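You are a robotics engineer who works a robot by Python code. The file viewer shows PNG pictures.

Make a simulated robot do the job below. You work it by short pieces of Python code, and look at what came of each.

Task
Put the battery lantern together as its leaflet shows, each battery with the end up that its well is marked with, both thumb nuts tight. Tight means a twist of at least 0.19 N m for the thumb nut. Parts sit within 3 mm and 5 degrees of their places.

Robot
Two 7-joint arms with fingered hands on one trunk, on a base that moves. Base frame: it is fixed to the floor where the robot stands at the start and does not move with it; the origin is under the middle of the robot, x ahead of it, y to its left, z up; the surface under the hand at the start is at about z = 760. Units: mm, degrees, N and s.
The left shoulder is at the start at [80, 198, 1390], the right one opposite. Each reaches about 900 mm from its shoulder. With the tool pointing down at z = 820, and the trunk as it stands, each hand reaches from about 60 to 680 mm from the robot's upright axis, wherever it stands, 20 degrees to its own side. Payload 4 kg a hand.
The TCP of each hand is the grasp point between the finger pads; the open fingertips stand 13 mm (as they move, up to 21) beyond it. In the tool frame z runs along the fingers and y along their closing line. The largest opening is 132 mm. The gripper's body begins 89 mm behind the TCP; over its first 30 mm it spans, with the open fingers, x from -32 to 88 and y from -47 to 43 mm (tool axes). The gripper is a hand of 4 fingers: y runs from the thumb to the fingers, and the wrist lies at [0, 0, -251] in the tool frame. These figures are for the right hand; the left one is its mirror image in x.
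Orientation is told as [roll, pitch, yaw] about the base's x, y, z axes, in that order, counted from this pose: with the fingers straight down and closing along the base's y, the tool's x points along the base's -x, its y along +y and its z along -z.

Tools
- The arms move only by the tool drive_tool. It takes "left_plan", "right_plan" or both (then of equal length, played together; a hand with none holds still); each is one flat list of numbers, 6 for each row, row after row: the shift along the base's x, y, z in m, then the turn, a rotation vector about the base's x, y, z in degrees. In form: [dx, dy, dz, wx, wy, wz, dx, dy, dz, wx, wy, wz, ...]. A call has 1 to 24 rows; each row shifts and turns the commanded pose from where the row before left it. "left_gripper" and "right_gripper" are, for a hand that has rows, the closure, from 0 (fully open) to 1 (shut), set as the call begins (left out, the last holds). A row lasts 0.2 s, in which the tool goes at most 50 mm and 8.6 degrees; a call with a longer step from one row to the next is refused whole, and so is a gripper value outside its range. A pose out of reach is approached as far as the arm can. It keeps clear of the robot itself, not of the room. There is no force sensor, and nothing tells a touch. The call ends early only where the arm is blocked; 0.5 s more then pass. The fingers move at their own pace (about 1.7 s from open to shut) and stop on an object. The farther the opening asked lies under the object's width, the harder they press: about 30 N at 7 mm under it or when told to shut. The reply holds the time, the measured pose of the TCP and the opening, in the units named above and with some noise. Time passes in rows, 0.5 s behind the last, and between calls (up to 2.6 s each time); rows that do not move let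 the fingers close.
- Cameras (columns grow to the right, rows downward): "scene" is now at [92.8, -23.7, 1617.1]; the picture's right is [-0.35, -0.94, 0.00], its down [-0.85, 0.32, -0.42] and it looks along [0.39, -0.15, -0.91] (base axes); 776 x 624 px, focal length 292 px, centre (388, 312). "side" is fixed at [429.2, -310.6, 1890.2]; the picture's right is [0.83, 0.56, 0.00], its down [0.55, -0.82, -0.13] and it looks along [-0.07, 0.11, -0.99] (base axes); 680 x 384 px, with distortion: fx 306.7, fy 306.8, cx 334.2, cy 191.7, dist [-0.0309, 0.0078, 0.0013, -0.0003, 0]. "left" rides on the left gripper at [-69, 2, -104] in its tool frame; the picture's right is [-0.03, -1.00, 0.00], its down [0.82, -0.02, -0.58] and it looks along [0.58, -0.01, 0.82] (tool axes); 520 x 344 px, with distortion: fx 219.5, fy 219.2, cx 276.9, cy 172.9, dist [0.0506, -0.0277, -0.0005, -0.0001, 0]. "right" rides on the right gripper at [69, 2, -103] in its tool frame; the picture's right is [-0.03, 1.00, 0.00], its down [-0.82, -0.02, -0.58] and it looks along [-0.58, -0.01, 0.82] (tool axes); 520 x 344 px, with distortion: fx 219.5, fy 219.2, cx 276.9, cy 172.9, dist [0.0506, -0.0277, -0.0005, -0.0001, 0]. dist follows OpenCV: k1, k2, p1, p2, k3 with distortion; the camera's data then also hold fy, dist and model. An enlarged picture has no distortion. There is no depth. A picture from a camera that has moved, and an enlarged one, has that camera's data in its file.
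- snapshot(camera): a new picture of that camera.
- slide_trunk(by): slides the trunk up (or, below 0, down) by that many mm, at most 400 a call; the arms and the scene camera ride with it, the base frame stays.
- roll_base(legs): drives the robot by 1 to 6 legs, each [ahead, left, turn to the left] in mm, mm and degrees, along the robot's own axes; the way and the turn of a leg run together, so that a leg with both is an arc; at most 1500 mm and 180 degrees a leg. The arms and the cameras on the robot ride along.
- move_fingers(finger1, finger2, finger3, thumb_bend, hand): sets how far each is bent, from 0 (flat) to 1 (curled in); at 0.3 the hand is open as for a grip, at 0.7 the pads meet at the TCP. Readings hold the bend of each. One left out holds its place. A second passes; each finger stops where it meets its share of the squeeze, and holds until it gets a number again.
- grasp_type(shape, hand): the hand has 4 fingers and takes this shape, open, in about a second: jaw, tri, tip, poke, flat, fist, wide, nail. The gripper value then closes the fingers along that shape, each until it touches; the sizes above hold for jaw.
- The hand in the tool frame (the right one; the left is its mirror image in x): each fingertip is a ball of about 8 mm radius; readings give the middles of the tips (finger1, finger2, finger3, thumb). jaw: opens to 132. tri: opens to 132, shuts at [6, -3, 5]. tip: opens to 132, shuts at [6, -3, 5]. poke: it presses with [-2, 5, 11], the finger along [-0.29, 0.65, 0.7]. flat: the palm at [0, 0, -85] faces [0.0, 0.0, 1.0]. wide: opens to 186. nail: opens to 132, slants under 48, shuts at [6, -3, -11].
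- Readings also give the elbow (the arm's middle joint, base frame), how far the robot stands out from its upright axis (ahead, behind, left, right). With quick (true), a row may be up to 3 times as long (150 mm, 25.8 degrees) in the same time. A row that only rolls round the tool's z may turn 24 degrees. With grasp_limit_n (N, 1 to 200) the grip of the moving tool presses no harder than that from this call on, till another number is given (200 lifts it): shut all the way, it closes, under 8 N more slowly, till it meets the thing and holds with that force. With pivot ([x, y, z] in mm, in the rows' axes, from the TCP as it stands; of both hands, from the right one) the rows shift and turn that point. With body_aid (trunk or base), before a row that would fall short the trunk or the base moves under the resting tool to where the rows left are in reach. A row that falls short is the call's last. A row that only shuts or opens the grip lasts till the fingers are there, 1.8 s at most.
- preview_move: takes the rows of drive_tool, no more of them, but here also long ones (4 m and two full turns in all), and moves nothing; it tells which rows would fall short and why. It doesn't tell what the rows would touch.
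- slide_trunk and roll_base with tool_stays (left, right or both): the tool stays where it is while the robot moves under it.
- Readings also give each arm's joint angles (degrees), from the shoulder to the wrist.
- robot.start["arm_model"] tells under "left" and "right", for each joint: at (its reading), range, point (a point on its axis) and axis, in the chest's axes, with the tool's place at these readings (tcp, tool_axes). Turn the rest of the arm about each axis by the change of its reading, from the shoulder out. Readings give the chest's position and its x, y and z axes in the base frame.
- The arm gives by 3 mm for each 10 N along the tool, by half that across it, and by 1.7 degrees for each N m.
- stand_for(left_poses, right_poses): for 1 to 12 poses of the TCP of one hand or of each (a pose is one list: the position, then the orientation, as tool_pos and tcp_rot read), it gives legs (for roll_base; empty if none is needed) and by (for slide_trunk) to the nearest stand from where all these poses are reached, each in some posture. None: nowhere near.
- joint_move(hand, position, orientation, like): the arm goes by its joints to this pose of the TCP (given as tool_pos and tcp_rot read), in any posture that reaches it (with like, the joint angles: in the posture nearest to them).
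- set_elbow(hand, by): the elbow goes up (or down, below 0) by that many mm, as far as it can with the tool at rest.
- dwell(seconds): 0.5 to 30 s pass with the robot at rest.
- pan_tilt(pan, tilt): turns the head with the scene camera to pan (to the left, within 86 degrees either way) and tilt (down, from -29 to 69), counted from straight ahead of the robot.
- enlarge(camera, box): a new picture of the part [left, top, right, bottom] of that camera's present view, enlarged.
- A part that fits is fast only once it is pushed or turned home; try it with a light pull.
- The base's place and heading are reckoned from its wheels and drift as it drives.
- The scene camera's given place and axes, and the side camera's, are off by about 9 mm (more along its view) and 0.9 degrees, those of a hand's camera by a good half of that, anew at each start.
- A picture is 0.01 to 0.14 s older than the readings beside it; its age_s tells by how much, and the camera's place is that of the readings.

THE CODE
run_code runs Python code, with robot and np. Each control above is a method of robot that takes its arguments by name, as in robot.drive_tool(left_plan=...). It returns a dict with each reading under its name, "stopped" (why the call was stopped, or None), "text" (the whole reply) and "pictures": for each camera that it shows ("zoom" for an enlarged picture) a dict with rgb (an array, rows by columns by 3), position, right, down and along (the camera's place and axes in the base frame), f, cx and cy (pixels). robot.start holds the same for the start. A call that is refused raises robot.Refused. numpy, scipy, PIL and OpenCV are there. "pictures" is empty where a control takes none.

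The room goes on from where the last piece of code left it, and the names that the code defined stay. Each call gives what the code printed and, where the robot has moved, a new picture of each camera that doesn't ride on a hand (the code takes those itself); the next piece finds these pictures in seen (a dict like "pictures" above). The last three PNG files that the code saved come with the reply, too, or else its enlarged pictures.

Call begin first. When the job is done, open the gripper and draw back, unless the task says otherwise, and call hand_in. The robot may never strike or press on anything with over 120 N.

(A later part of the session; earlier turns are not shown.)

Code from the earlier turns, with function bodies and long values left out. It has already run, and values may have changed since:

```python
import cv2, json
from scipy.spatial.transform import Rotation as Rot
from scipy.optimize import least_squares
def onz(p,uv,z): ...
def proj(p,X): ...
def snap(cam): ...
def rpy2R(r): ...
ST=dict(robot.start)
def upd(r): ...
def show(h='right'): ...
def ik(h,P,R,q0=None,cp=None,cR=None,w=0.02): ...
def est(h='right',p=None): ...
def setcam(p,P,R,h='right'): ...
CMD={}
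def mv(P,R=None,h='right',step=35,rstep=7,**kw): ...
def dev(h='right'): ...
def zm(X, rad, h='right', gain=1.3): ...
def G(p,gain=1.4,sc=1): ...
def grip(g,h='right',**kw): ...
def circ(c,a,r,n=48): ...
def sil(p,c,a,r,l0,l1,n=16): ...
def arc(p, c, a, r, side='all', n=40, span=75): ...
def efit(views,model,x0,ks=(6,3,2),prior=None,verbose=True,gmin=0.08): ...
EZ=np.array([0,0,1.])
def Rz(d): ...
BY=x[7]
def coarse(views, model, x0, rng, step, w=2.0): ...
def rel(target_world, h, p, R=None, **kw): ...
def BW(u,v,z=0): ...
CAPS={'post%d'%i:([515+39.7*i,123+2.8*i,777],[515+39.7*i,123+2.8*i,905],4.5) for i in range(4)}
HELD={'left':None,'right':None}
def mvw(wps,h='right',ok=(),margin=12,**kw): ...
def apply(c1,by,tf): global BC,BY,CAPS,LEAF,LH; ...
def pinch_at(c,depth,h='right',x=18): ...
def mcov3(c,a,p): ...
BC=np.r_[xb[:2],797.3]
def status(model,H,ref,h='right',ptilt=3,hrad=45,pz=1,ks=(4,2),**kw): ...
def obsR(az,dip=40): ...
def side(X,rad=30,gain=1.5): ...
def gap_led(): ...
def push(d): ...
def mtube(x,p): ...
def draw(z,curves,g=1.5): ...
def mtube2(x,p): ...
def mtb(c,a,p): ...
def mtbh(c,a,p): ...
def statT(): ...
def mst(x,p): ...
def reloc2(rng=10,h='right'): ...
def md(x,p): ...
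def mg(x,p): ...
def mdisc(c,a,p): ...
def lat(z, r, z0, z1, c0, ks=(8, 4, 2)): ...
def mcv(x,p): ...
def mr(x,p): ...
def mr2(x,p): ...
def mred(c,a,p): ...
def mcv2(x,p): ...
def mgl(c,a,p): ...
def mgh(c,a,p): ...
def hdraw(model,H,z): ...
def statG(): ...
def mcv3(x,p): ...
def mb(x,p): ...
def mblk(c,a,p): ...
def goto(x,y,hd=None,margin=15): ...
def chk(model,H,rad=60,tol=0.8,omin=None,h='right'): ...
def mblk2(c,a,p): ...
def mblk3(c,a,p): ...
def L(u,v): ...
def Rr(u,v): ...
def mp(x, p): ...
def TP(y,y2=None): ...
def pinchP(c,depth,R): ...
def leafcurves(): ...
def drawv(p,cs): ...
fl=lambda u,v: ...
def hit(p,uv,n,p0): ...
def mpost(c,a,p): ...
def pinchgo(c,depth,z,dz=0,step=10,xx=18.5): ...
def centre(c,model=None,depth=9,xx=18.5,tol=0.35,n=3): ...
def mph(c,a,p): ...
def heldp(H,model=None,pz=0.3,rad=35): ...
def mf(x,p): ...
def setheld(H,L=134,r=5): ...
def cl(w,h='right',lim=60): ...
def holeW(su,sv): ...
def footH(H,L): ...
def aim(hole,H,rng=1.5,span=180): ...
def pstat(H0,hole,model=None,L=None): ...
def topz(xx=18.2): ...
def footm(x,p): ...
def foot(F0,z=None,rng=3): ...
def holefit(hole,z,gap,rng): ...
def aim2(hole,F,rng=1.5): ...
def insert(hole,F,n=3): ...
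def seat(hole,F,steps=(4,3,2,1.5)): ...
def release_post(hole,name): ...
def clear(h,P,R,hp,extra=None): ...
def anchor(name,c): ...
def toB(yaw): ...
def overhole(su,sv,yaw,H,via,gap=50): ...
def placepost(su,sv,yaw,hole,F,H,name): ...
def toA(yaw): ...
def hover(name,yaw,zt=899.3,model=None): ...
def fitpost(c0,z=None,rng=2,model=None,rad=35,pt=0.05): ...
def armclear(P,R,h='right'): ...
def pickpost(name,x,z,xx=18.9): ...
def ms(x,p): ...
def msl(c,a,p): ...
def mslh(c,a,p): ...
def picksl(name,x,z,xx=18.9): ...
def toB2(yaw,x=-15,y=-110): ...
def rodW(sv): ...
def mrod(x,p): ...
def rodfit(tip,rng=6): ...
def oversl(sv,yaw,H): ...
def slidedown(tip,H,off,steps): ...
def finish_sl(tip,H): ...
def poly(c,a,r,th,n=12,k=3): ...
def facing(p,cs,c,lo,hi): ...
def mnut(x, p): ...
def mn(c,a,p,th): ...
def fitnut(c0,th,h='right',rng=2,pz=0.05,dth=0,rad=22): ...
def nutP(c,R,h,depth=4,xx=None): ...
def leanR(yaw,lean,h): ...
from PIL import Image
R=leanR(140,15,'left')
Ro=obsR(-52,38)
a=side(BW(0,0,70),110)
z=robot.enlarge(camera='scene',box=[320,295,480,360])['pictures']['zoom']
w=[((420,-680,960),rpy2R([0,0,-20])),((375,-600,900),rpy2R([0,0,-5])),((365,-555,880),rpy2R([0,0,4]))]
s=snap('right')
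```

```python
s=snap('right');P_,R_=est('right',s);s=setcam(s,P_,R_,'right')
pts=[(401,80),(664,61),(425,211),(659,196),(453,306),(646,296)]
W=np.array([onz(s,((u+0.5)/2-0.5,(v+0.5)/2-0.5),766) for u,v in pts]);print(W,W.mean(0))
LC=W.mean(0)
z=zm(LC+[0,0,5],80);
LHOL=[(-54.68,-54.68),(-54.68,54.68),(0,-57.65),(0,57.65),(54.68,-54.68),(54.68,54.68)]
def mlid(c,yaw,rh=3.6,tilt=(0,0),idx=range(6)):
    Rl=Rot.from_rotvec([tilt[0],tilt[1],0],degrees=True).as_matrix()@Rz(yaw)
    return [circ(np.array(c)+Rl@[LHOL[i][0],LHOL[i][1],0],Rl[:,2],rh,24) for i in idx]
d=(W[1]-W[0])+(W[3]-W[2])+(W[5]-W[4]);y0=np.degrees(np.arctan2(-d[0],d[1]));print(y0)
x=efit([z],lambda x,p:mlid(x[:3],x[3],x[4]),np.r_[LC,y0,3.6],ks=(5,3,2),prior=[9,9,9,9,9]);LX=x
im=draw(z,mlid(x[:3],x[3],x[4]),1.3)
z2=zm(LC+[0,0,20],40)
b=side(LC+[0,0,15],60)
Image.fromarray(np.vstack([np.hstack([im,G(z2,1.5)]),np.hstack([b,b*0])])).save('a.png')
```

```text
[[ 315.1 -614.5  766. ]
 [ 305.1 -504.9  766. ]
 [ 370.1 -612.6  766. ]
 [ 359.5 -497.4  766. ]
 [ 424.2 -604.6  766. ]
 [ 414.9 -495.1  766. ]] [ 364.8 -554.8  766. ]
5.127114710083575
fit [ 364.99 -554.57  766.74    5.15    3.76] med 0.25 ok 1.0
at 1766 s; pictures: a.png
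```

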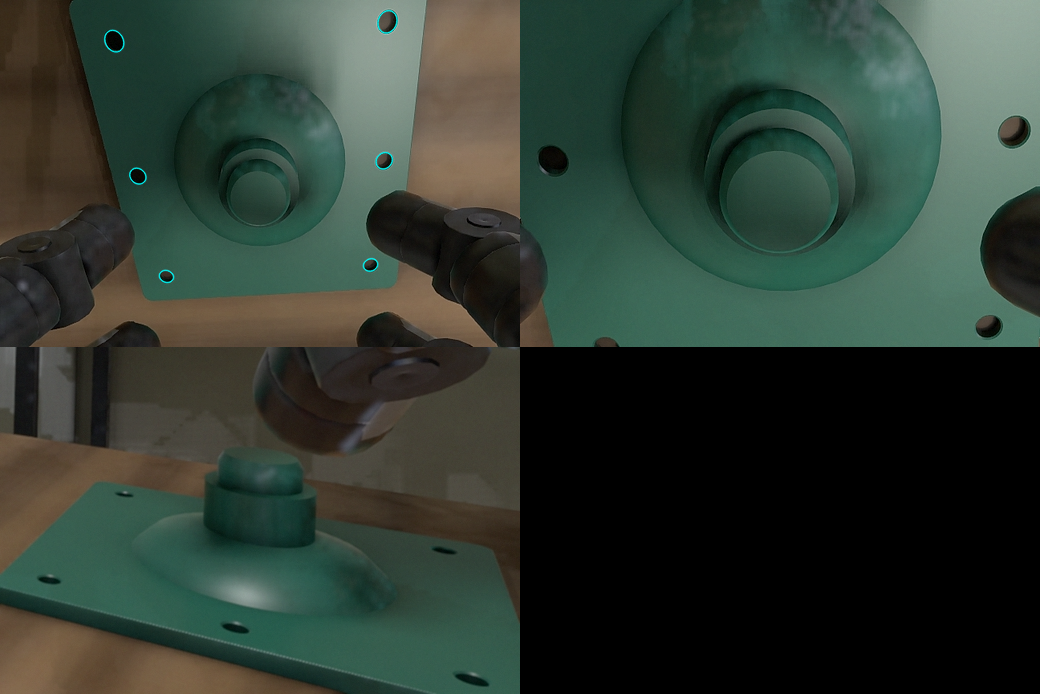

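```python
c=LX[:3].copy()
for nm,(u,v,rp) in {'spig':(778-520,201,51),'neck':(779-520,181,75)}.items():
    best=None
    for zz in np.arange(775,815,0.1):
        p=proj(z2,np.array([c[0],c[1],zz]));e=np.hypot(p[0]-u,p[1]-v)
        if best is None or e<best[0]:best=(e,zz)
    zz=best[1];d=(np.array([c[0],c[1],zz])-z2['position'])@z2['along'];print(nm,best,rp*d/z2['f'])
m=lambda x,p:[arc(p,[c[0]+x[6],c[1]+x[7],x[0]],EZ,x[1]),arc(p,[c[0]+x[6],c[1]+x[7],x[2]],EZ,x[3],'near',span=120),arc(p,[c[0]+x[6],c[1]+x[7],x[4]],EZ,x[3],'near',span=70),arc(p,[c[0]+x[6],c[1]+x[7],x[2]],EZ,x[5],'near',span=70)]
xx=efit([z2],m,[807,11,795,16.5,781,12.6,0,0],ks=(8,5,3),prior=[9,9,9,9,9,9,.2,.2])
Image.fromarray(draw(z2,m(xx,z2))).resize((1040,688)).save('a.png')
```

```text
spig (np.float64(0.9804591899953635), np.float64(804.2000000000066)) 10.944625122111733
neck (np.float64(0.9226821290705457), np.float64(792.0000000000039)) 16.950113737932924
fit [805.92  11.35 794.99  16.88 779.15  12.9   -0.01  -0.1 ] med 0.21 ok 0.97
at 1766 s; pictures: a.png
```

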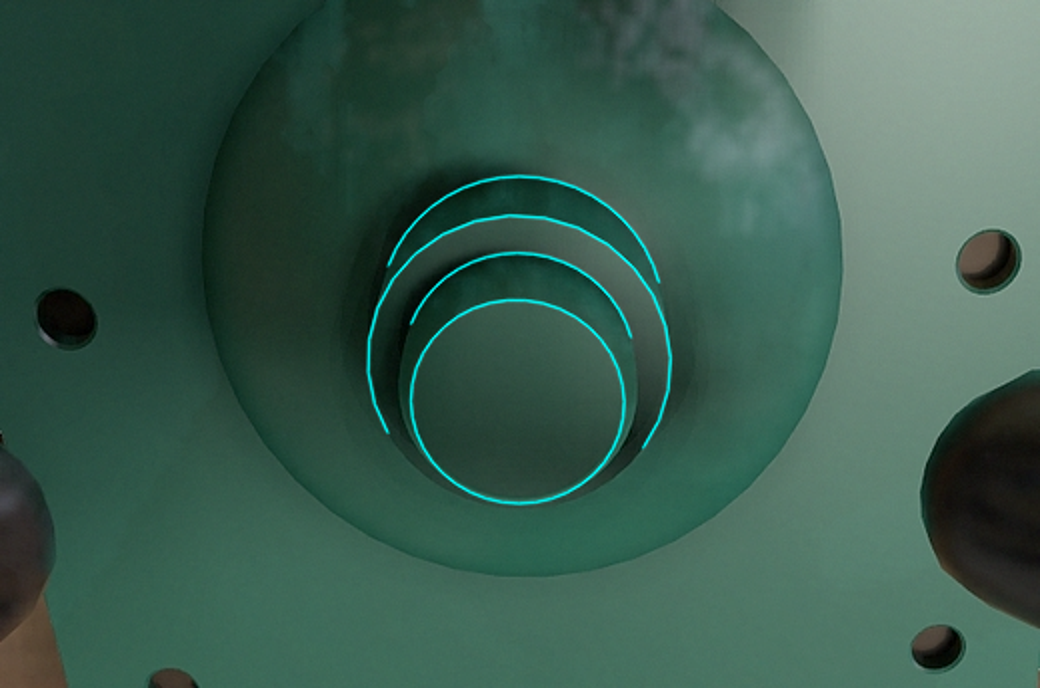

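```python
grip(0.76);upd(robot.dwell(seconds=0.5))
Rl=rpy2R([0,0,LX[3]])
rel([LX[0],LX[1],825],'right',z,R=Rl,step=20);upd(robot.dwell(seconds=0.5));show()
def mlid2(x,p,idx=(0,1),boss=True):
    # x: centre of plate top, yaw, tilt x, tilt y
    Rl=Rot.from_rotvec([x[4],x[5],0],degrees=True).as_matrix()@Rz(x[3]);a=Rl[:,2];c=np.array(x[:3])
    o=mlid(c,x[3],3.76,(x[4],x[5]),idx)
    if boss:o+=[arc(p,c+a*39.2,a,11.35),arc(p,c+a*28.25,a,16.88,'near',span=45),arc(p,c+a*12.4,a,16.88,'near',span=40)]
    return o
def lidfit(x0,idx=(0,1),pz=1,pt=0.02,rng=0):
    x0=np.array(x0,float);Rl=Rz(x0[3])
    zs=[zm(x0[:3]+Rl@[LHOL[i][0],LHOL[i][1],0],15) for i in idx]+[zm(x0[:3]+[0,0,30],28)]
    for q in zs[1:]:
        setcam(q,zs[0]['P'],zs[0]['R'],'right')
    def m(x,p):
        k=[i for i,q in enumerate(zs) if q is p][0]
        return mlid2(x,p,[idx[k]],False) if k<len(idx) else mlid2(x,p,[],True)
    x=x0
    if rng:x=coarse(zs,m,x,{0:rng,1:rng},0.7)
    x=efit(zs,m,x,ks=(8,5,3,2),prior=[9,9,pz,9,pt,pt])
    return x,zs,np.hstack([cv2.resize(draw(q,m(x,q),1.4),(390,258)) for q in zs])
x,zs,im=lidfit(np.r_[LX[:4],0,0],rng=2.1);Image.fromarray(im).save('a.png');print(zs[0]['P'],zs[0]['R'].T@(x[:3]-zs[0]['P']))
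```

```text
right pos [ 366.2 -554.1  824. ] rot [ 0.3 -0.2  5.1] open 31.4 q [ 45.3 -21.7  48.3  67.1 142.3 114.9   3.4] t 1769.3
fit [ 365.07 -554.16  766.05    5.31    0.     -0.  ] med 0.34 ok 0.82
[ 365.4 -554.   823.3] [ 0.5 -0.5 57.3]
at 1769 s; pictures: scene, side, a.png
```

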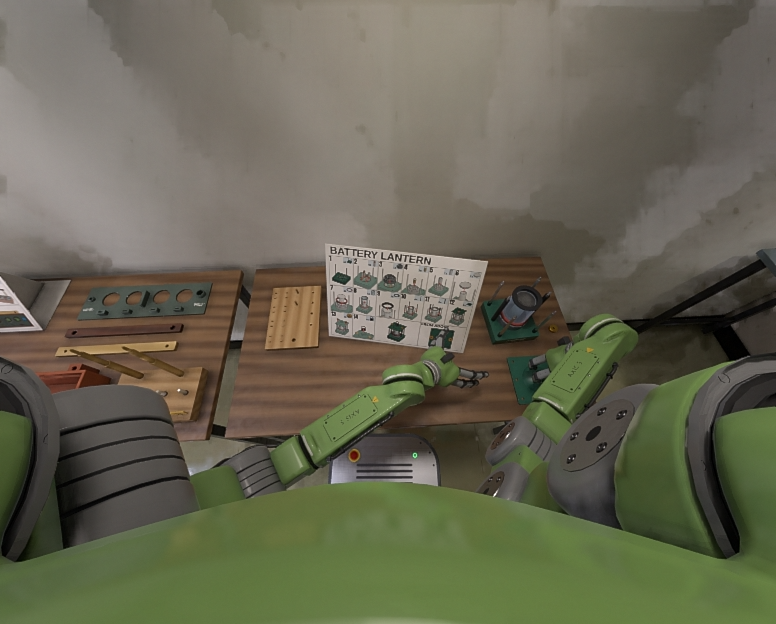

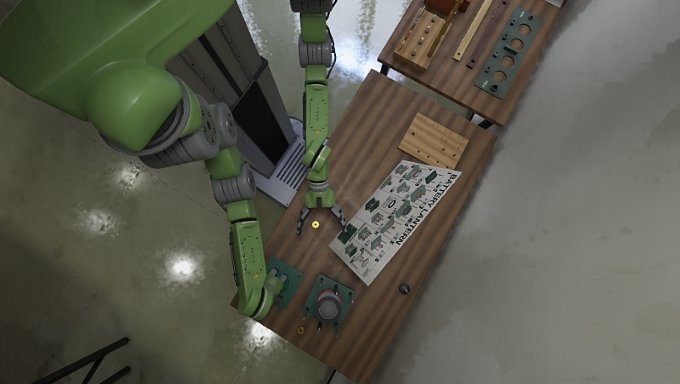

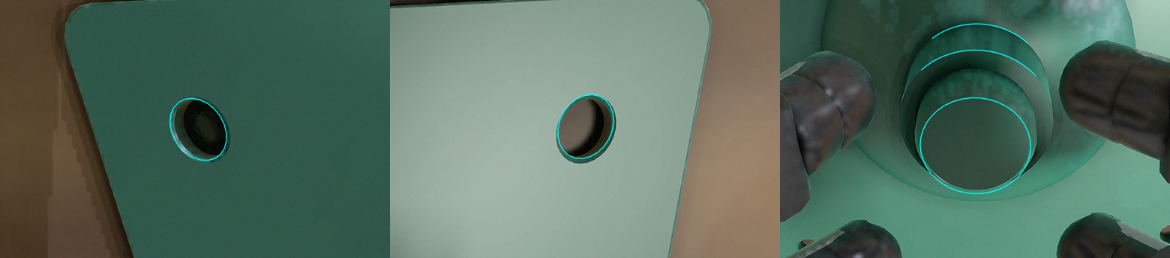

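```python
def zms(Xs,rads,h='right'):
    zs=[zm(X,r,h) for X,r in zip(Xs,rads)]
    P=np.mean([q['P'] for q in zs],0);R=Rot.from_matrix([q['R'] for q in zs]).mean().as_matrix()
    return [setcam(q,P,R,h) for q in zs]
def lidfit(x0,idx=(0,1),pz=1,pt=0.02,rng=0,verbose=True):
    x0=np.array(x0,float);Rl=Rz(x0[3])
    zs=zms([x0[:3]+Rl@[LHOL[i][0],LHOL[i][1],0] for i in idx]+[x0[:3]+[0,0,30]],[15]*len(idx)+[28])
    def m(x,p):
        k=[i for i,q in enumerate(zs) if q is p][0]
        return mlid2(x,p,[idx[k]],False) if k<len(idx) else mlid2(x,p,[],True)
    x=x0
    if rng:x=coarse(zs,m,x,{0:rng,1:rng},0.7)
    x=efit(zs,m,x,ks=(8,5,3,2),prior=[9,9,pz,9,pt,pt],verbose=verbose)
    return x,zs,np.hstack([cv2.resize(draw(q,m(x,q),1.4),(390,258)) for q in zs])
x,zs,im=lidfit(x,rng=1.4)
rel([x[0],x[1],x[2]+28],'right',zs[0],step=8);upd(robot.dwell(seconds=0.5));show();print(dev())
x,zs,im=lidfit(x,rng=1.4);Image.fromarray(im).save('a.png');print(zs[0]['P'],zs[0]['R'].T@(x[:3]-zs[0]['P']))
Image.fromarray(side(x[:3]+[0,0,20],40)).save('b.png')
```

```text
fit [ 365.13 -554.14  765.88    5.34    0.     -0.  ] med 0.35 ok 0.8
right pos [ 364.9 -554.4  793.3] rot [0.  0.1 5.1] open 31.4 q [ 45.2 -19.2  43.5  65.2 145.2 108.6   6.8] t 1771.0
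[-0.7  0.4  0.2  0.1  0.1 -0.1]
fit [ 365.16 -554.83  765.6     5.46    0.     -0.  ] med 0.53 ok 0.77
[ 365.  -554.9  794.2] [-0.2 -0.  28.6]
at 1771 s; pictures: scene, side, a.png, b.png
```

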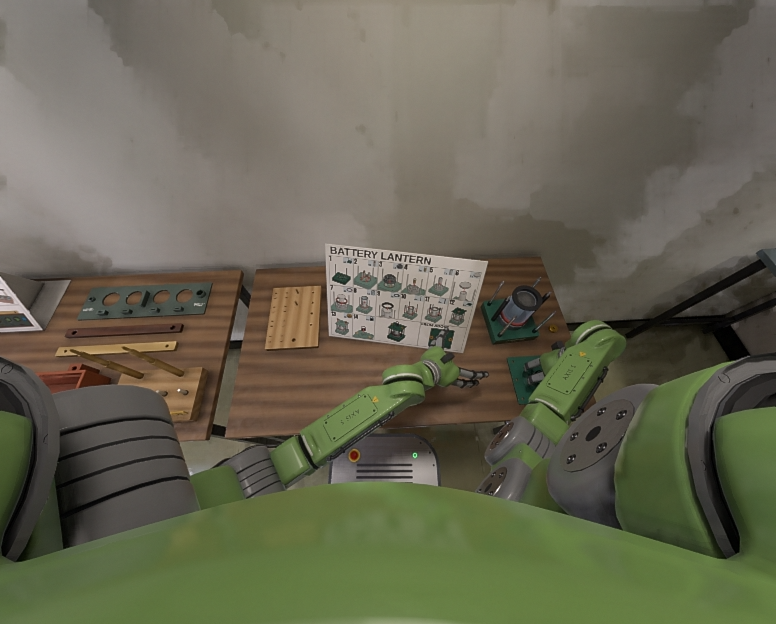

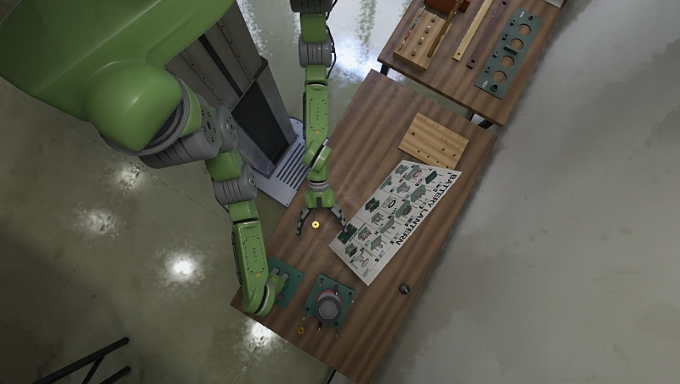

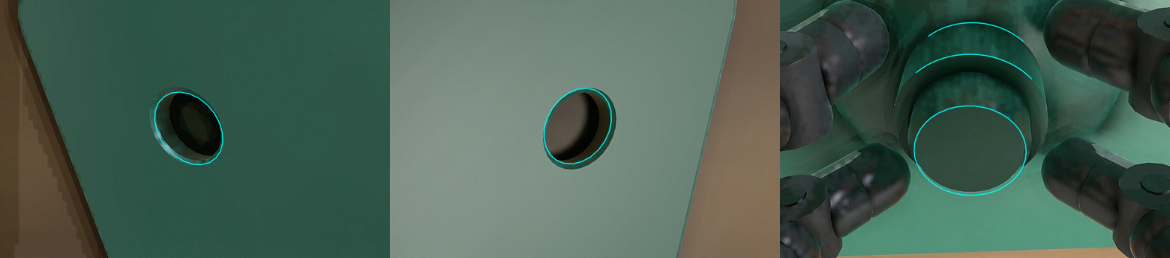

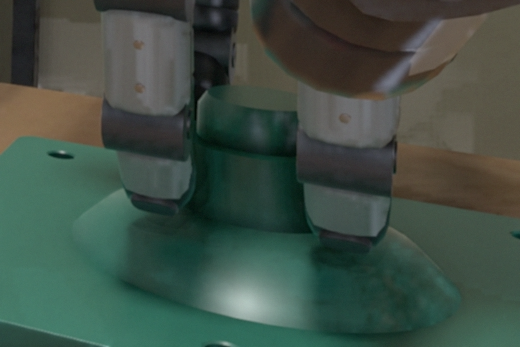

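```python
grip(1.0,grasp_limit_n=7);upd(robot.dwell(seconds=1));show();print(ST['right_fingertips'])
grip(1.0,grasp_limit_n=18);upd(robot.dwell(seconds=1));show();print(ST['right_fingertips'])
x,zs,im0=lidfit(x,rng=1.4,pt=1);print(zs[0]['R'].T@(x[:3]-zs[0]['P']))
mv(CMD['right'][0]+[0,0,12],step=4);upd(robot.dwell(seconds=1));show();print(ST['right_fingertips'],dev())
x,zs,im=lidfit(x+[0,0,12,0,0,0],rng=1.4,pt=1);print(zs[0]['R'].T@(x[:3]-zs[0]['P']))
Image.fromarray(np.vstack([im0,im])).save('a.png')
Image.fromarray(side(x[:3]+[0,0,10],70)).save('b.png')
```

```text
right pos [ 365.1 -554.6  794.6] rot [0.  0.  5.1] open 8.9 q [ 45.2 -19.3  43.6  65.2 145.3 108.6   6.7] t 1773.5
[[18.2, 11.4, 4.0], [-18.1, 11.4, 3.9], [-18.6, -11.0, 5.2], [18.3, -8.8, 4.5]]
right pos [ 364.6 -554.3  794.6] rot [0.  0.  5.1] open 7.3 q [ 45.2 -19.3  43.6  65.3 145.3 108.6   6.8] t 1775.1
[[18.1, 10.8, 4.1], [-18.7, 9.6, 4.1], [-18.3, -9.3, 5.0], [19.6, -6.2, 3.0]]
fit [ 365.09 -553.37  764.66    5.51   -0.19    0.47] med 0.66 ok 0.53
[-0.5  1.3 30.4]
right pos [ 364.6 -553.2  807.1] rot [0.  0.1 5.1] open 6.9 q [ 45.2 -20.3  45.3  66.2 143.9 111.1   5.6] t 1777.1
[[18.1, 10.8, 4.1], [-18.7, 9.6, 4.1], [-18.3, -9.3, 5.0], [19.6, -6.2, 3.0]] [-1.2  1.2  0.7  0.   0.  -0. ]
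fit [ 365.63 -551.59  776.53    5.65   -0.18    1.3 ] med 0.51 ok 0.62
[-1.4  2.3 30.2]
at 1777 s; pictures: scene, side, a.png, b.png
```

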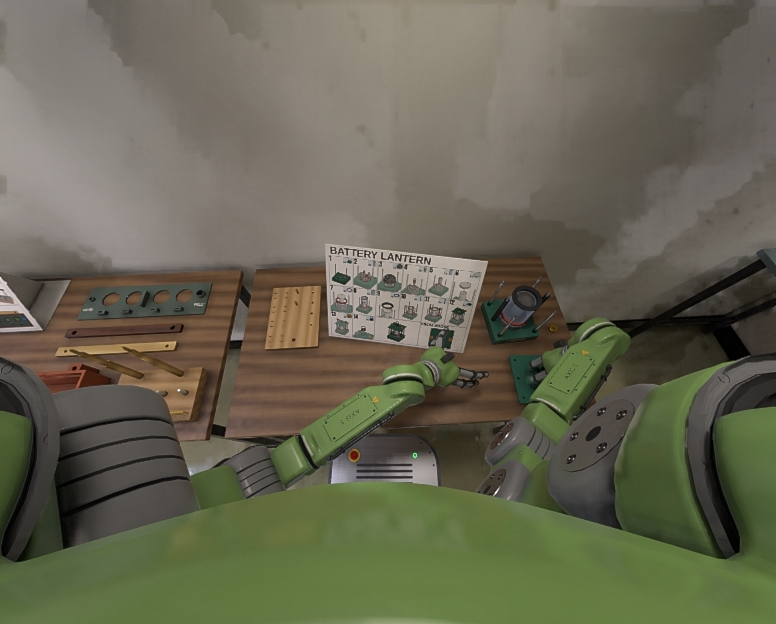

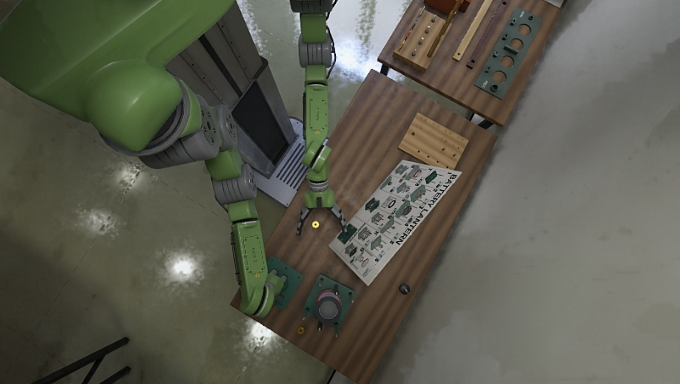

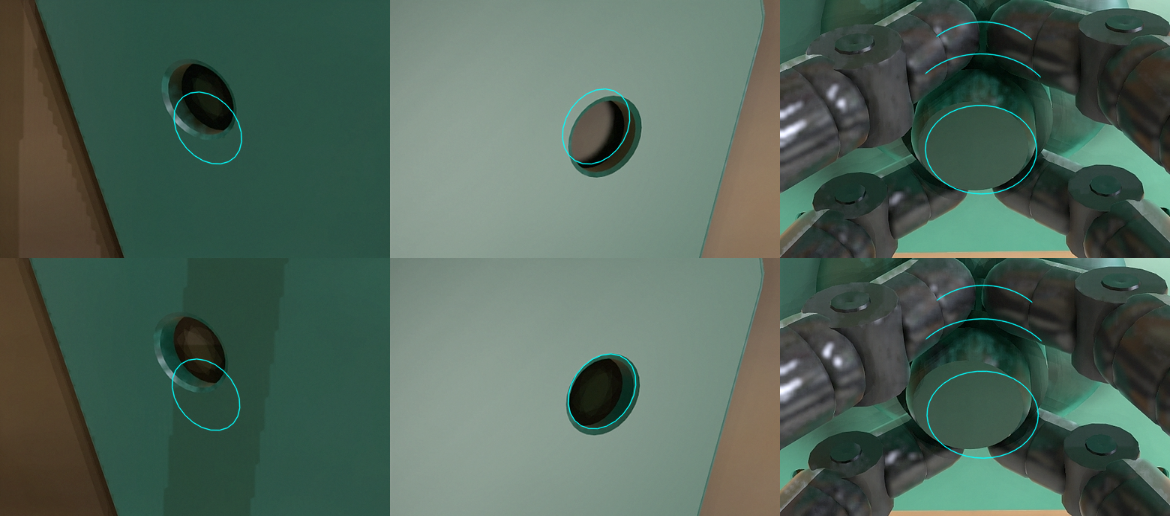

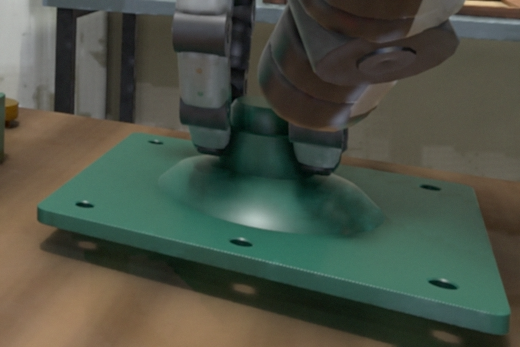

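```python
e=np.array([onz(s,((u+0.5)/2-0.5,(v+0.5)/2-0.5),766.7) for u,v in [(530,26),(392,185),(686,190),(555,323)]]);print((e-LX[:3])@Rz(LX[3]))
def lidR(x): return Rot.from_rotvec([x[4],x[5],0],degrees=True).as_matrix()@Rz(x[3])
LHW=67.4
def mlidall(x,p):
    Rl=lidR(x);a=Rl[:,2];c=np.array(x[:3]);L=lambda u0,v0,u1,v1,n=20:c+np.c_[np.linspace(u0,u1,n),np.linspace(v0,v1,n),np.zeros(n)]@Rl.T
    return mlid(c,x[3],3.9,(x[4],x[5]),(0,1))+[arc(p,c+a*39.2,a,11.35),L(-LHW,-58,-LHW,58),L(-60,-LHW,-25,-LHW),L(-60,LHW,-25,LHW),L(LHW,-22,LHW,22)]
zz=zm(x[:3],200);Image.fromarray(cv2.resize(draw(zz,mlidall(x,zz),1.4),(1040,688))).save('a.png')
```

```text
[[-70.1   0.7  -0. ]
 [-13.4 -70.7  -0. ]
 [ -2.5  70.1  -0. ]
 [ 69.2   2.4  -0. ]]
at 1777 s; pictures: a.png
```

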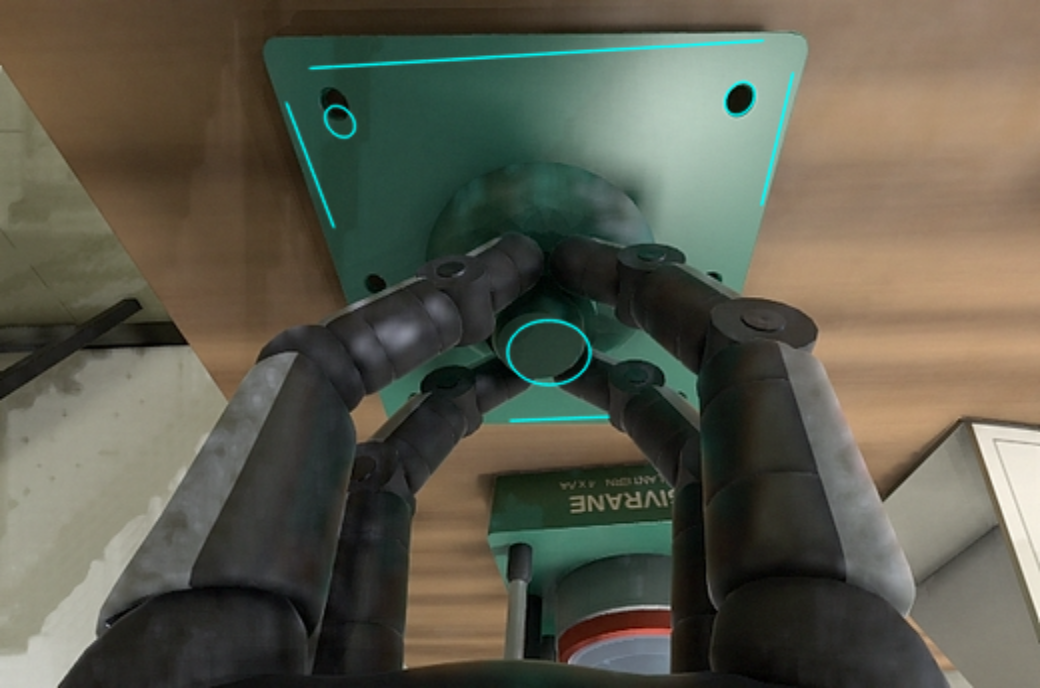

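```python
LHW=70.0
def mlidall(x,p,rh=3.95):
    Rl=lidR(x);a=Rl[:,2];c=np.array(x[:3]);L=lambda u0,v0,u1,v1,n=20:c+np.c_[np.linspace(u0,u1,n),np.linspace(v0,v1,n),np.zeros(n)]@Rl.T
    return mlid(c,x[3],rh,(x[4],x[5]),(0,1,2))+[arc(p,c+a*39.2,a,11.35,'near',span=110),L(-LHW,-58,-LHW,58),L(-60,-LHW,-5,-LHW),L(-60,LHW,-5,LHW),L(LHW,-22,LHW,22)]
def lidheld(x0,first=False):
    x0=np.array(x0,float);Rl=lidR(x0)
    zs=zms([x0[:3]+Rl@[-35,-45,0],x0[:3]+Rl@[-35,45,0],x0[:3]+Rl@[10,0,30]],[42,42,35])
    x=x0
    if first:
        x=coarse(zs,mlidall,x,{3:5},0.5);x=coarse(zs,mlidall,x,{0:2,1:2,3:1},0.5)
    x=efit(zs,mlidall,x,ks=(10,6,4,2),prior=[9,9,9,9,9,9])
    P,R=zs[0]['P'],zs[0]['R'];Ht=R.T@(x[:3]-P);HR=R.T@lidR(x)
    print('in hand',Ht,Rot.from_matrix(rpy2R([0,0,0])@HR).as_rotvec(degrees=True))
    return x,Ht,HR,zs,np.hstack([draw(q,mlidall(x,q),1.4) for q in zs])
x0=np.r_[364.7,-553.5,777.5,7.5,0,0]
x,Ht,HR,zs,im=lidheld(x0,True)
upd(robot.dwell(seconds=4));print(ST['right_fingertips'])
x,Ht,HR,zs,im=lidheld(x)
Image.fromarray(im).save('a.png')
```

```text
fit [ 364.09 -554.33  776.98    3.11    0.17    0.13] med 0.42 ok 0.32
in hand [ 0.4 -0.3 29.7] [ 0.2  0.1 -2. ]
[[18.1, 10.8, 4.1], [-18.7, 9.6, 4.1], [-18.3, -9.3, 5.0], [19.6, -6.2, 3.0]]
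fit [ 363.98 -554.36  777.      2.99    0.2     0.14] med 0.38 ok 0.29
in hand [ 0.5 -0.3 29.6] [ 0.2  0.1 -2.1]
at 1781 s; pictures: scene, side, a.png
```

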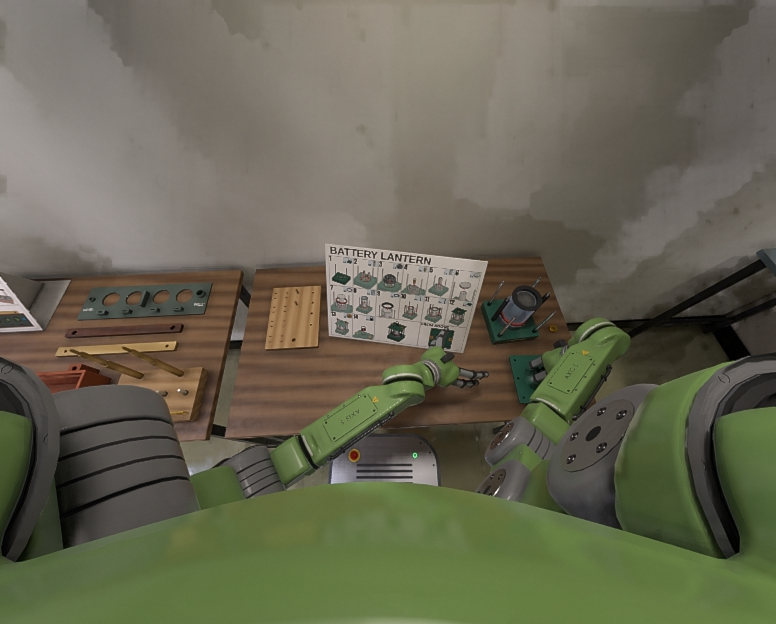

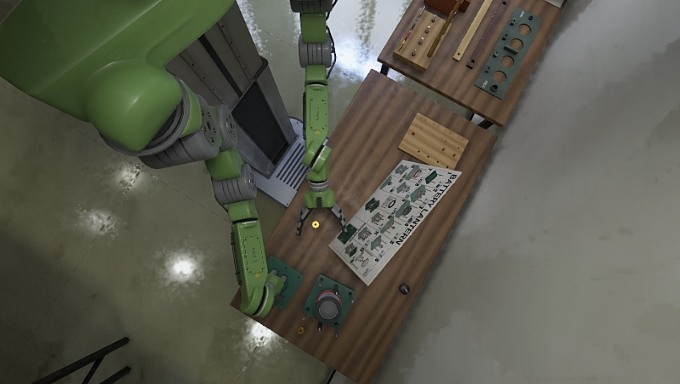

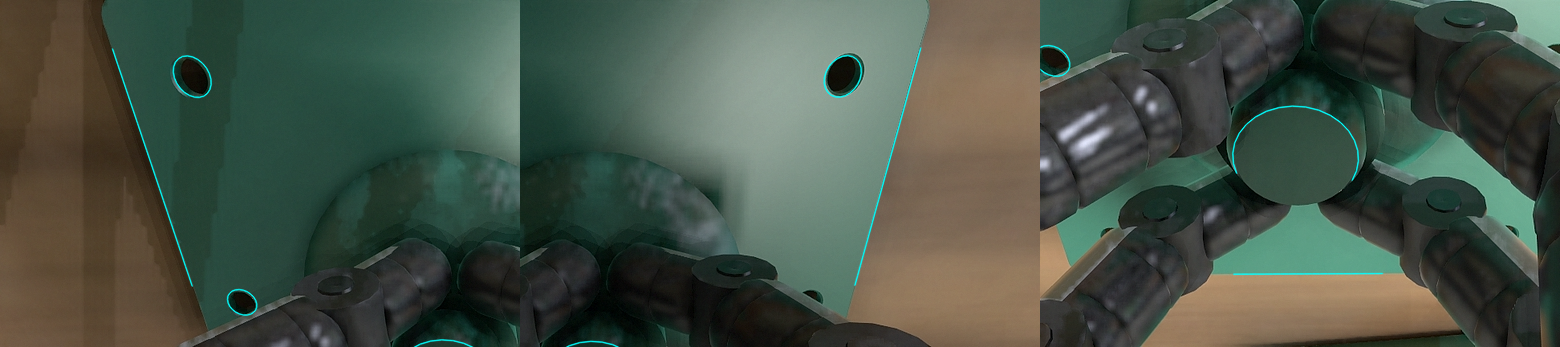

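```python
gp=np.array([[u,v,-2.5] for u in np.linspace(-67,67,15) for v in np.linspace(-67,67,15)])
HELD['right']=np.c_[Ht+gp@HR.T,np.full(len(gp),3.5)]
print(BC,BY,{k:(np.round(a),np.round(b)) for k,(a,b,r) in CAPS.items()})
Rg=rpy2R([0,0,BY+2.1])
w=[((366,-556,850),None),((380,-545,925),Rg)];cl(w);mvw(w,step=15);upd(robot.dwell(seconds=1));show();print(ST['right_fingertips'])
z=zm(BW(0,0,130),300)
cv=[np.array([rodW(s_)*[1,1,0]+[0,0,BC[2]+zz_] for zz_ in(100,140.7)]) for s_ in(1,-1)]+[np.array([holeW(a,b)*[1,1,0]+[0,0,BC[2]+zz_] for zz_ in(100,132)]) for a in(1,-1) for b in (1,-1)]
Image.fromarray(cv2.resize(draw(z,cv),(1040,688))).save('a.png')
```

```text
[ 543.1 -497.9  797.3] 8.435340414565438 {'lp_nl': (array([ 481., -452.,  797.]), array([ 481., -452.,  926.])), 'lp_fr': (array([ 605., -543.,  797.]), array([ 605., -543.,  926.])), 'lp_fl': (array([ 588., -436.,  797.]), array([ 588., -436.,  926.])), 'lp_nr': (array([ 496., -560.,  797.]), array([ 496., -560.,  926.])), 'peg0': (array([585., 184., 777.]), array([585., 184., 800.])), 'peg1': (array([629., 188., 777.]), array([629., 188., 800.])), 'slv+1': (array([ 535., -441.,  802.]), array([ 535., -441.,  915.])), 'slv-1': (array([ 552., -555.,  802.]), array([ 552., -555.,  915.])), 'nut2': (array([ 355., -311.,  768.]), array([ 355., -311.,  768.]))}
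every row is in reach {'table': 18, 'lp_nl': 41, 'lp_nr': 39, 'lan': 56}
right pos [ 380.1 -545.4  925. ] rot [-0.1  0.  10.5] open 6.1 q [ 42.4 -27.6  65.1  69.4 128.9 136.1 -12.1] t 1784.4
[[17.7, 10.2, 3.9], [-17.3, 8.7, 4.2], [-18.2, -11.3, 5.0], [21.1, -3.8, 2.0]]
at 1784 s; pictures: scene, side, a.png
```

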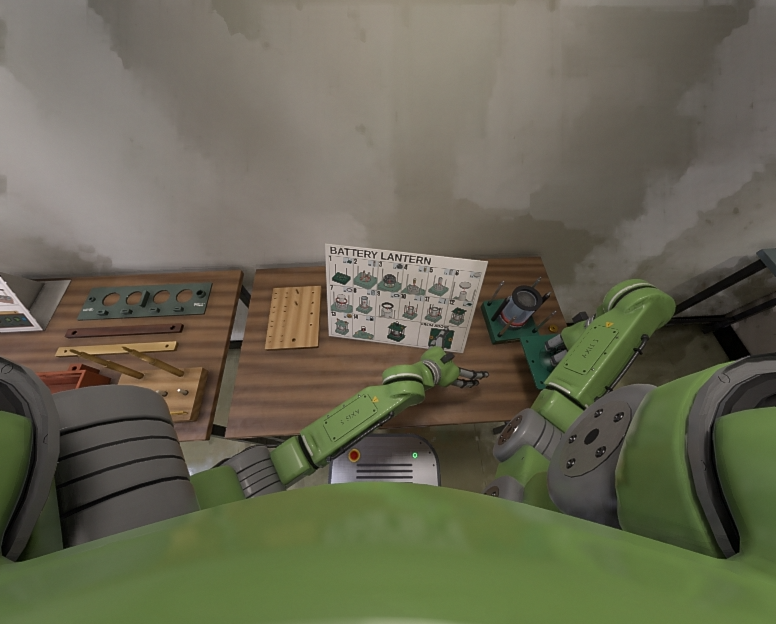

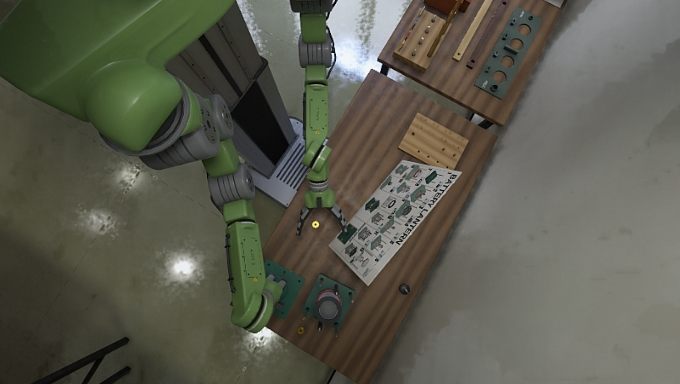

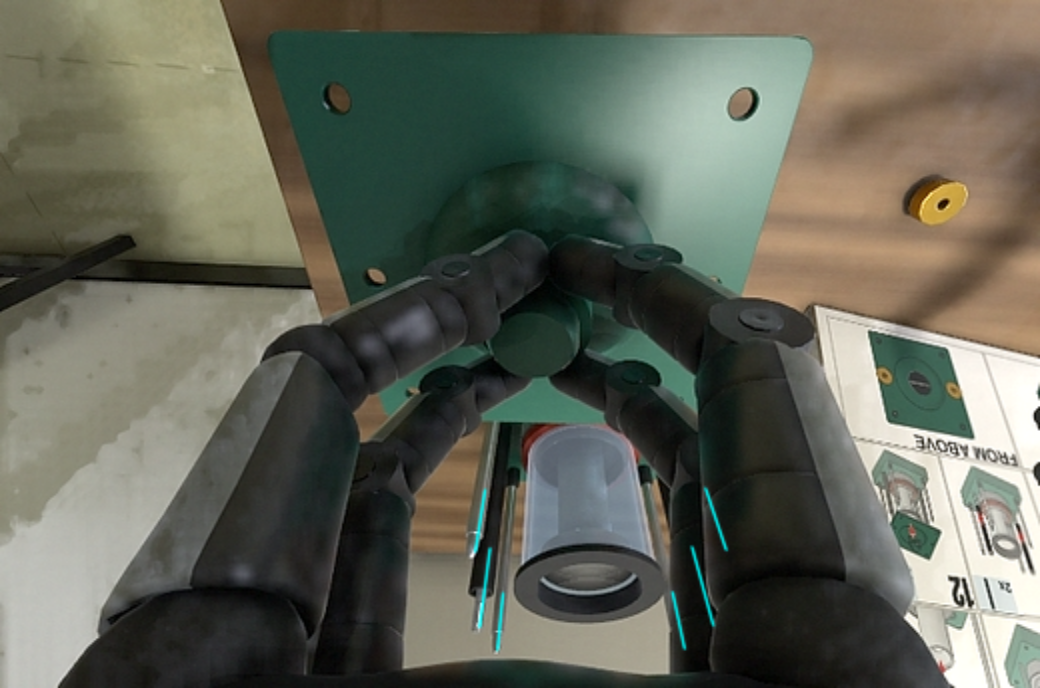

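```python
w=[((382,-524,925),Rg)];cl(w);mvw(w,step=12);upd(robot.dwell(seconds=0.7));print(ST['right_fingertips'])
def mtop(x,p,sel=None):
    # x: BC x,y,z, yaw
    c=np.array(x[:3]);Rb=Rz(x[3]);o=[]
    for su in(-1,1):
        for sv in(-1,1):
            b=c+Rb@[54.68*su,54.68*sv,0]
            if sel is None or ('p',su,sv) in sel:o+=sil(p,b,EZ,3.9,80,120,8)
    for sv in(-1,1):
        b=c+Rb@[0,57.65*sv,0]
        if sel is None or ('r',sv) in sel:o+=sil(p,b,EZ,2.81,125,137,8)+[arc(p,b+[0,0,139.2],EZ,2.85,'far',span=70,n=16)]
    o+=[arc(p,c+[0,0,121],EZ,41,'far',span=85,n=60),arc(p,c+[0,0,121],EZ,41,'near',span=70,n=60)]
    return o
zs=zms([BW(-20,-55,120),BW(-20,55,120),BW(0,0,121)],[35,35,50])
xb=np.r_[BC,BY]
xb=coarse(zs,mtop,xb,{0:6,1:4},1.0)
xb=efit(zs,mtop,xb,ks=(5,3,2),prior=[9,9,0.3,9])
Image.fromarray(np.hstack([draw(q,mtop(xb,q),1.4) for q in zs])).save('a.png')
```

```text
every row is in reach {'lp_nl': 35, 'lp_nr': 34, 'lan': 51}
[[17.7, 10.2, 3.9], [-17.3, 8.7, 4.2], [-18.2, -11.3, 5.0], [21.1, -3.8, 2.0]]
fit [ 542.29 -498.15  797.47    8.65] med 0.41 ok 0.39
at 1786 s; pictures: scene, side, a.png
```

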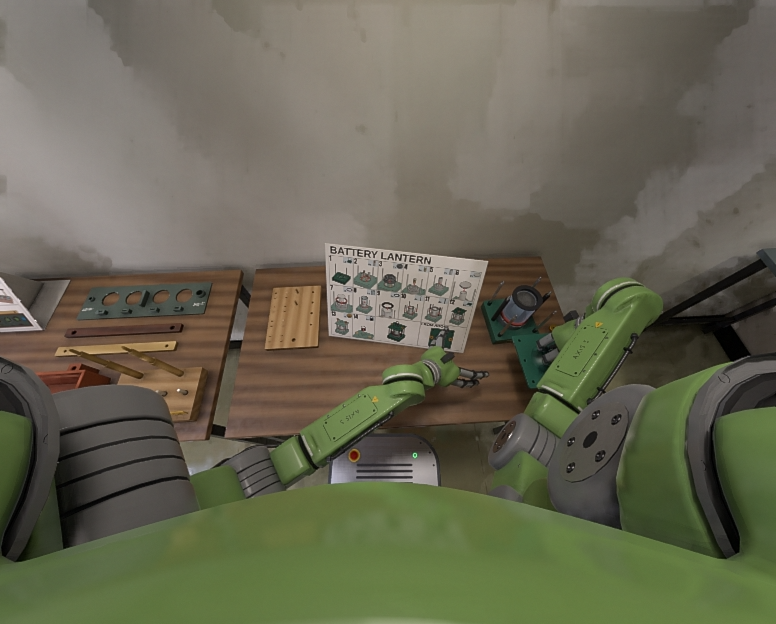

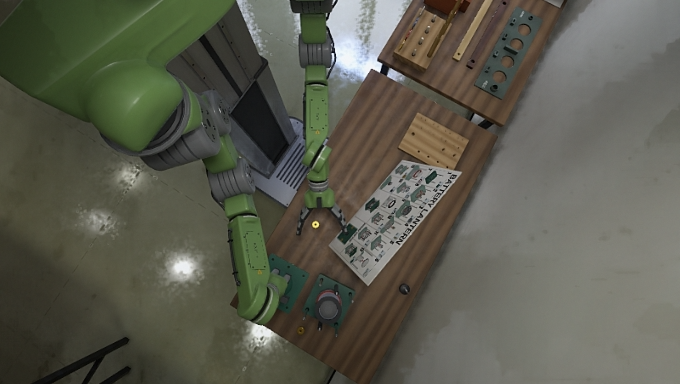

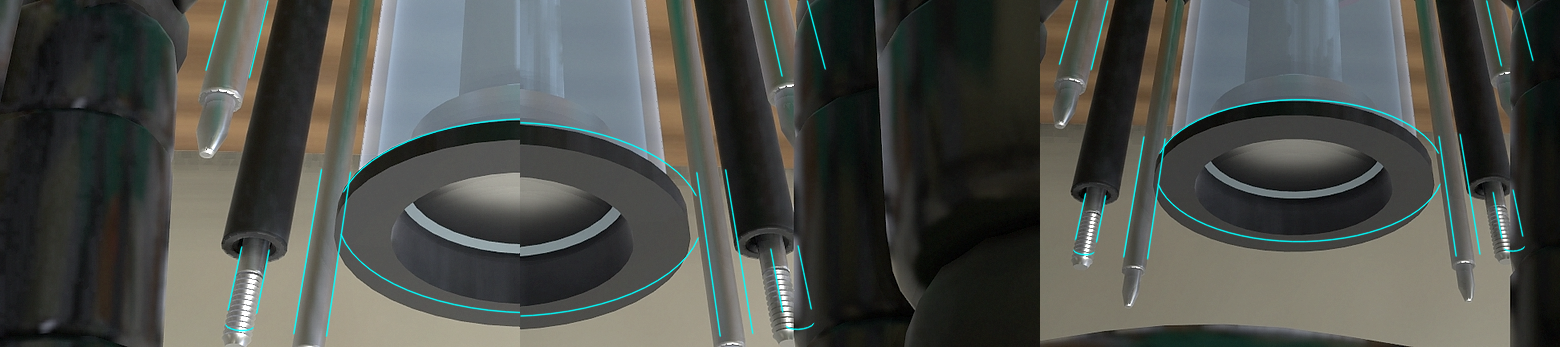

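```python
obs=[(0,(-54.68,-54.68,132),(207,153)),(2,(-54.68,-54.68,132),(20,125)),(2,(0,-57.65,140.7),(41,262)),(2,(54.68,-54.68,132),(88,303)),(2,(54.68,54.68,132),(429,299)),(2,(0,57.65,140.7),(466,257))]
f=lambda x:np.concatenate([np.array(proj(zs[k],x[:3]+Rz(x[3])@np.array(q)))-uv for k,q,uv in obs]+[[(x[2]-797.3)*2]])
r_=least_squares(f,np.r_[BC,BY]);print(r_.x,r_.fun)
xb=efit(zs,mtop,r_.x,ks=(5,3,2),prior=[9,9,0.3,9])
Image.fromarray(np.hstack([draw(q,mtop(xb,q),1.4) for q in zs])).save('a.png')
```

```text
[ 548.1 -498.8  796.6    9.2] [-0.3 -0.7 -0.2 -0.9  0.5  0.2  0.7  1.5 -0.3  1.4 -0.2 -0.1 -1.4]
fit [ 548.08 -498.92  796.55    9.16] med 0.29 ok 0.39
at 1786 s; pictures: a.png
```

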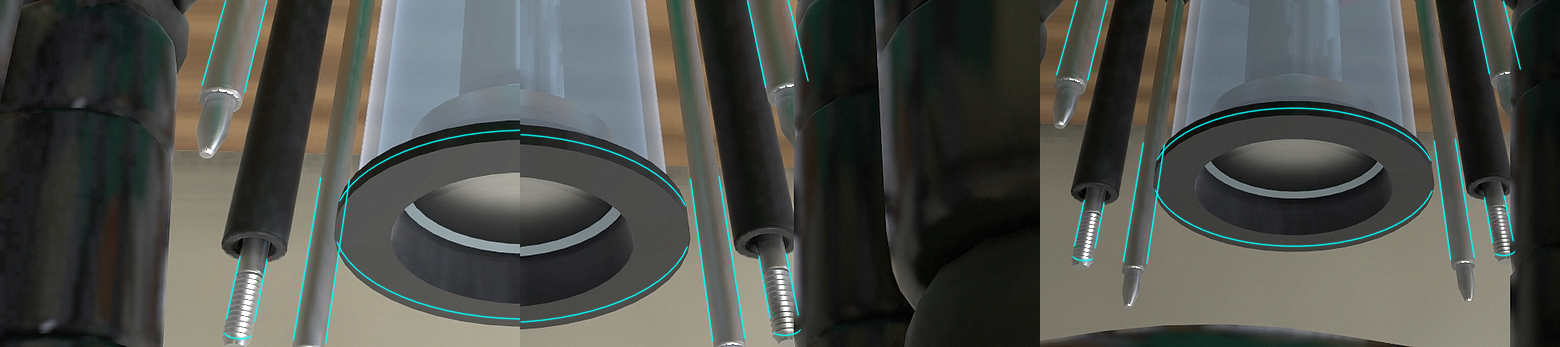

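```python
d=xb[:3]-BC;d[2]=0;apply(xb[:3].copy(),xb[3],lambda X:X+d)
P,R=est();Rl=R@HR
xl=np.r_[P+R@Ht,Rot.from_matrix(Rl).as_euler('xyz',degrees=True)[2],0,0]
x,Ht,HR,zs,im=lidheld(xl)
def lidpose(gap,du=0,dv=0,dyaw=0):
    # TCP pose with the plate's underside 'gap' above the post shoulders
    R=Rz(BY+dyaw)@HR.T;return BW(du,dv,122.3+5+gap)-R@Ht,R
Pt,Rt=lidpose(18.4+14);print(Pt,Rot.from_matrix(Rt@rpy2R([0,0,0]).T).as_rotvec(degrees=True))
w=[((395,-535,990),Rt),((440,-520,990),Rt),(Pt+[0,0,3],Rt)];cl(w);mvw(w,step=15,margin=8);upd(robot.dwell(seconds=1));show();print(ST['right_fingertips'],dev())
P,R=est();xl=np.r_[P+R@Ht,BY,0,0]
x,Ht,HR,zs,im=lidheld(xl);Image.fromarray(im).save('a.png')
Image.fromarray(cv2.resize(side(BW(0,0,135),75),(1040,688))).save('b.png')
```

```text
fit [ 381.08 -524.88  895.61    7.75    2.06    0.72] med 0.46 ok 0.31
in hand [ 0.7 -0.8 29.7] [ 2.2  0.4 -2.8]
[ 548.2 -496.9  985.9] [-2.2 -0.6 11.9]
every row is in reach {'leaflet': 50, 'lp_nl': 21, 'lp_fr': 26, 'lp_fl': 22, 'lp_nr': 25, 'slv+1': 29, 'slv-1': 33, 'rod+1': 14, 'rod-1': 18, 'lan': 34}
right pos [ 548.6 -494.8  989.2] rot [-1.8 -0.6 12. ] open 5.6 q [ 23.8   1.6  59.3  50.1 124.  140.8   1.1] t 1790.8
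[[17.7, 10.2, 3.9], [-18.3, 8.4, 3.5], [-17.6, -12.3, 5.8], [21.1, -3.8, 2.0]] [-0.3  1.3  0.1  0.4 -0.1  0.1]
fit [ 547.8  -497.91  959.1     8.38    1.17    0.39] med 0.45 ok 0.3
in hand [ 0.9 -1.2 30. ] [ 3.1  0.8 -3.6]
at 1791 s; pictures: scene, side, a.png, b.png
```

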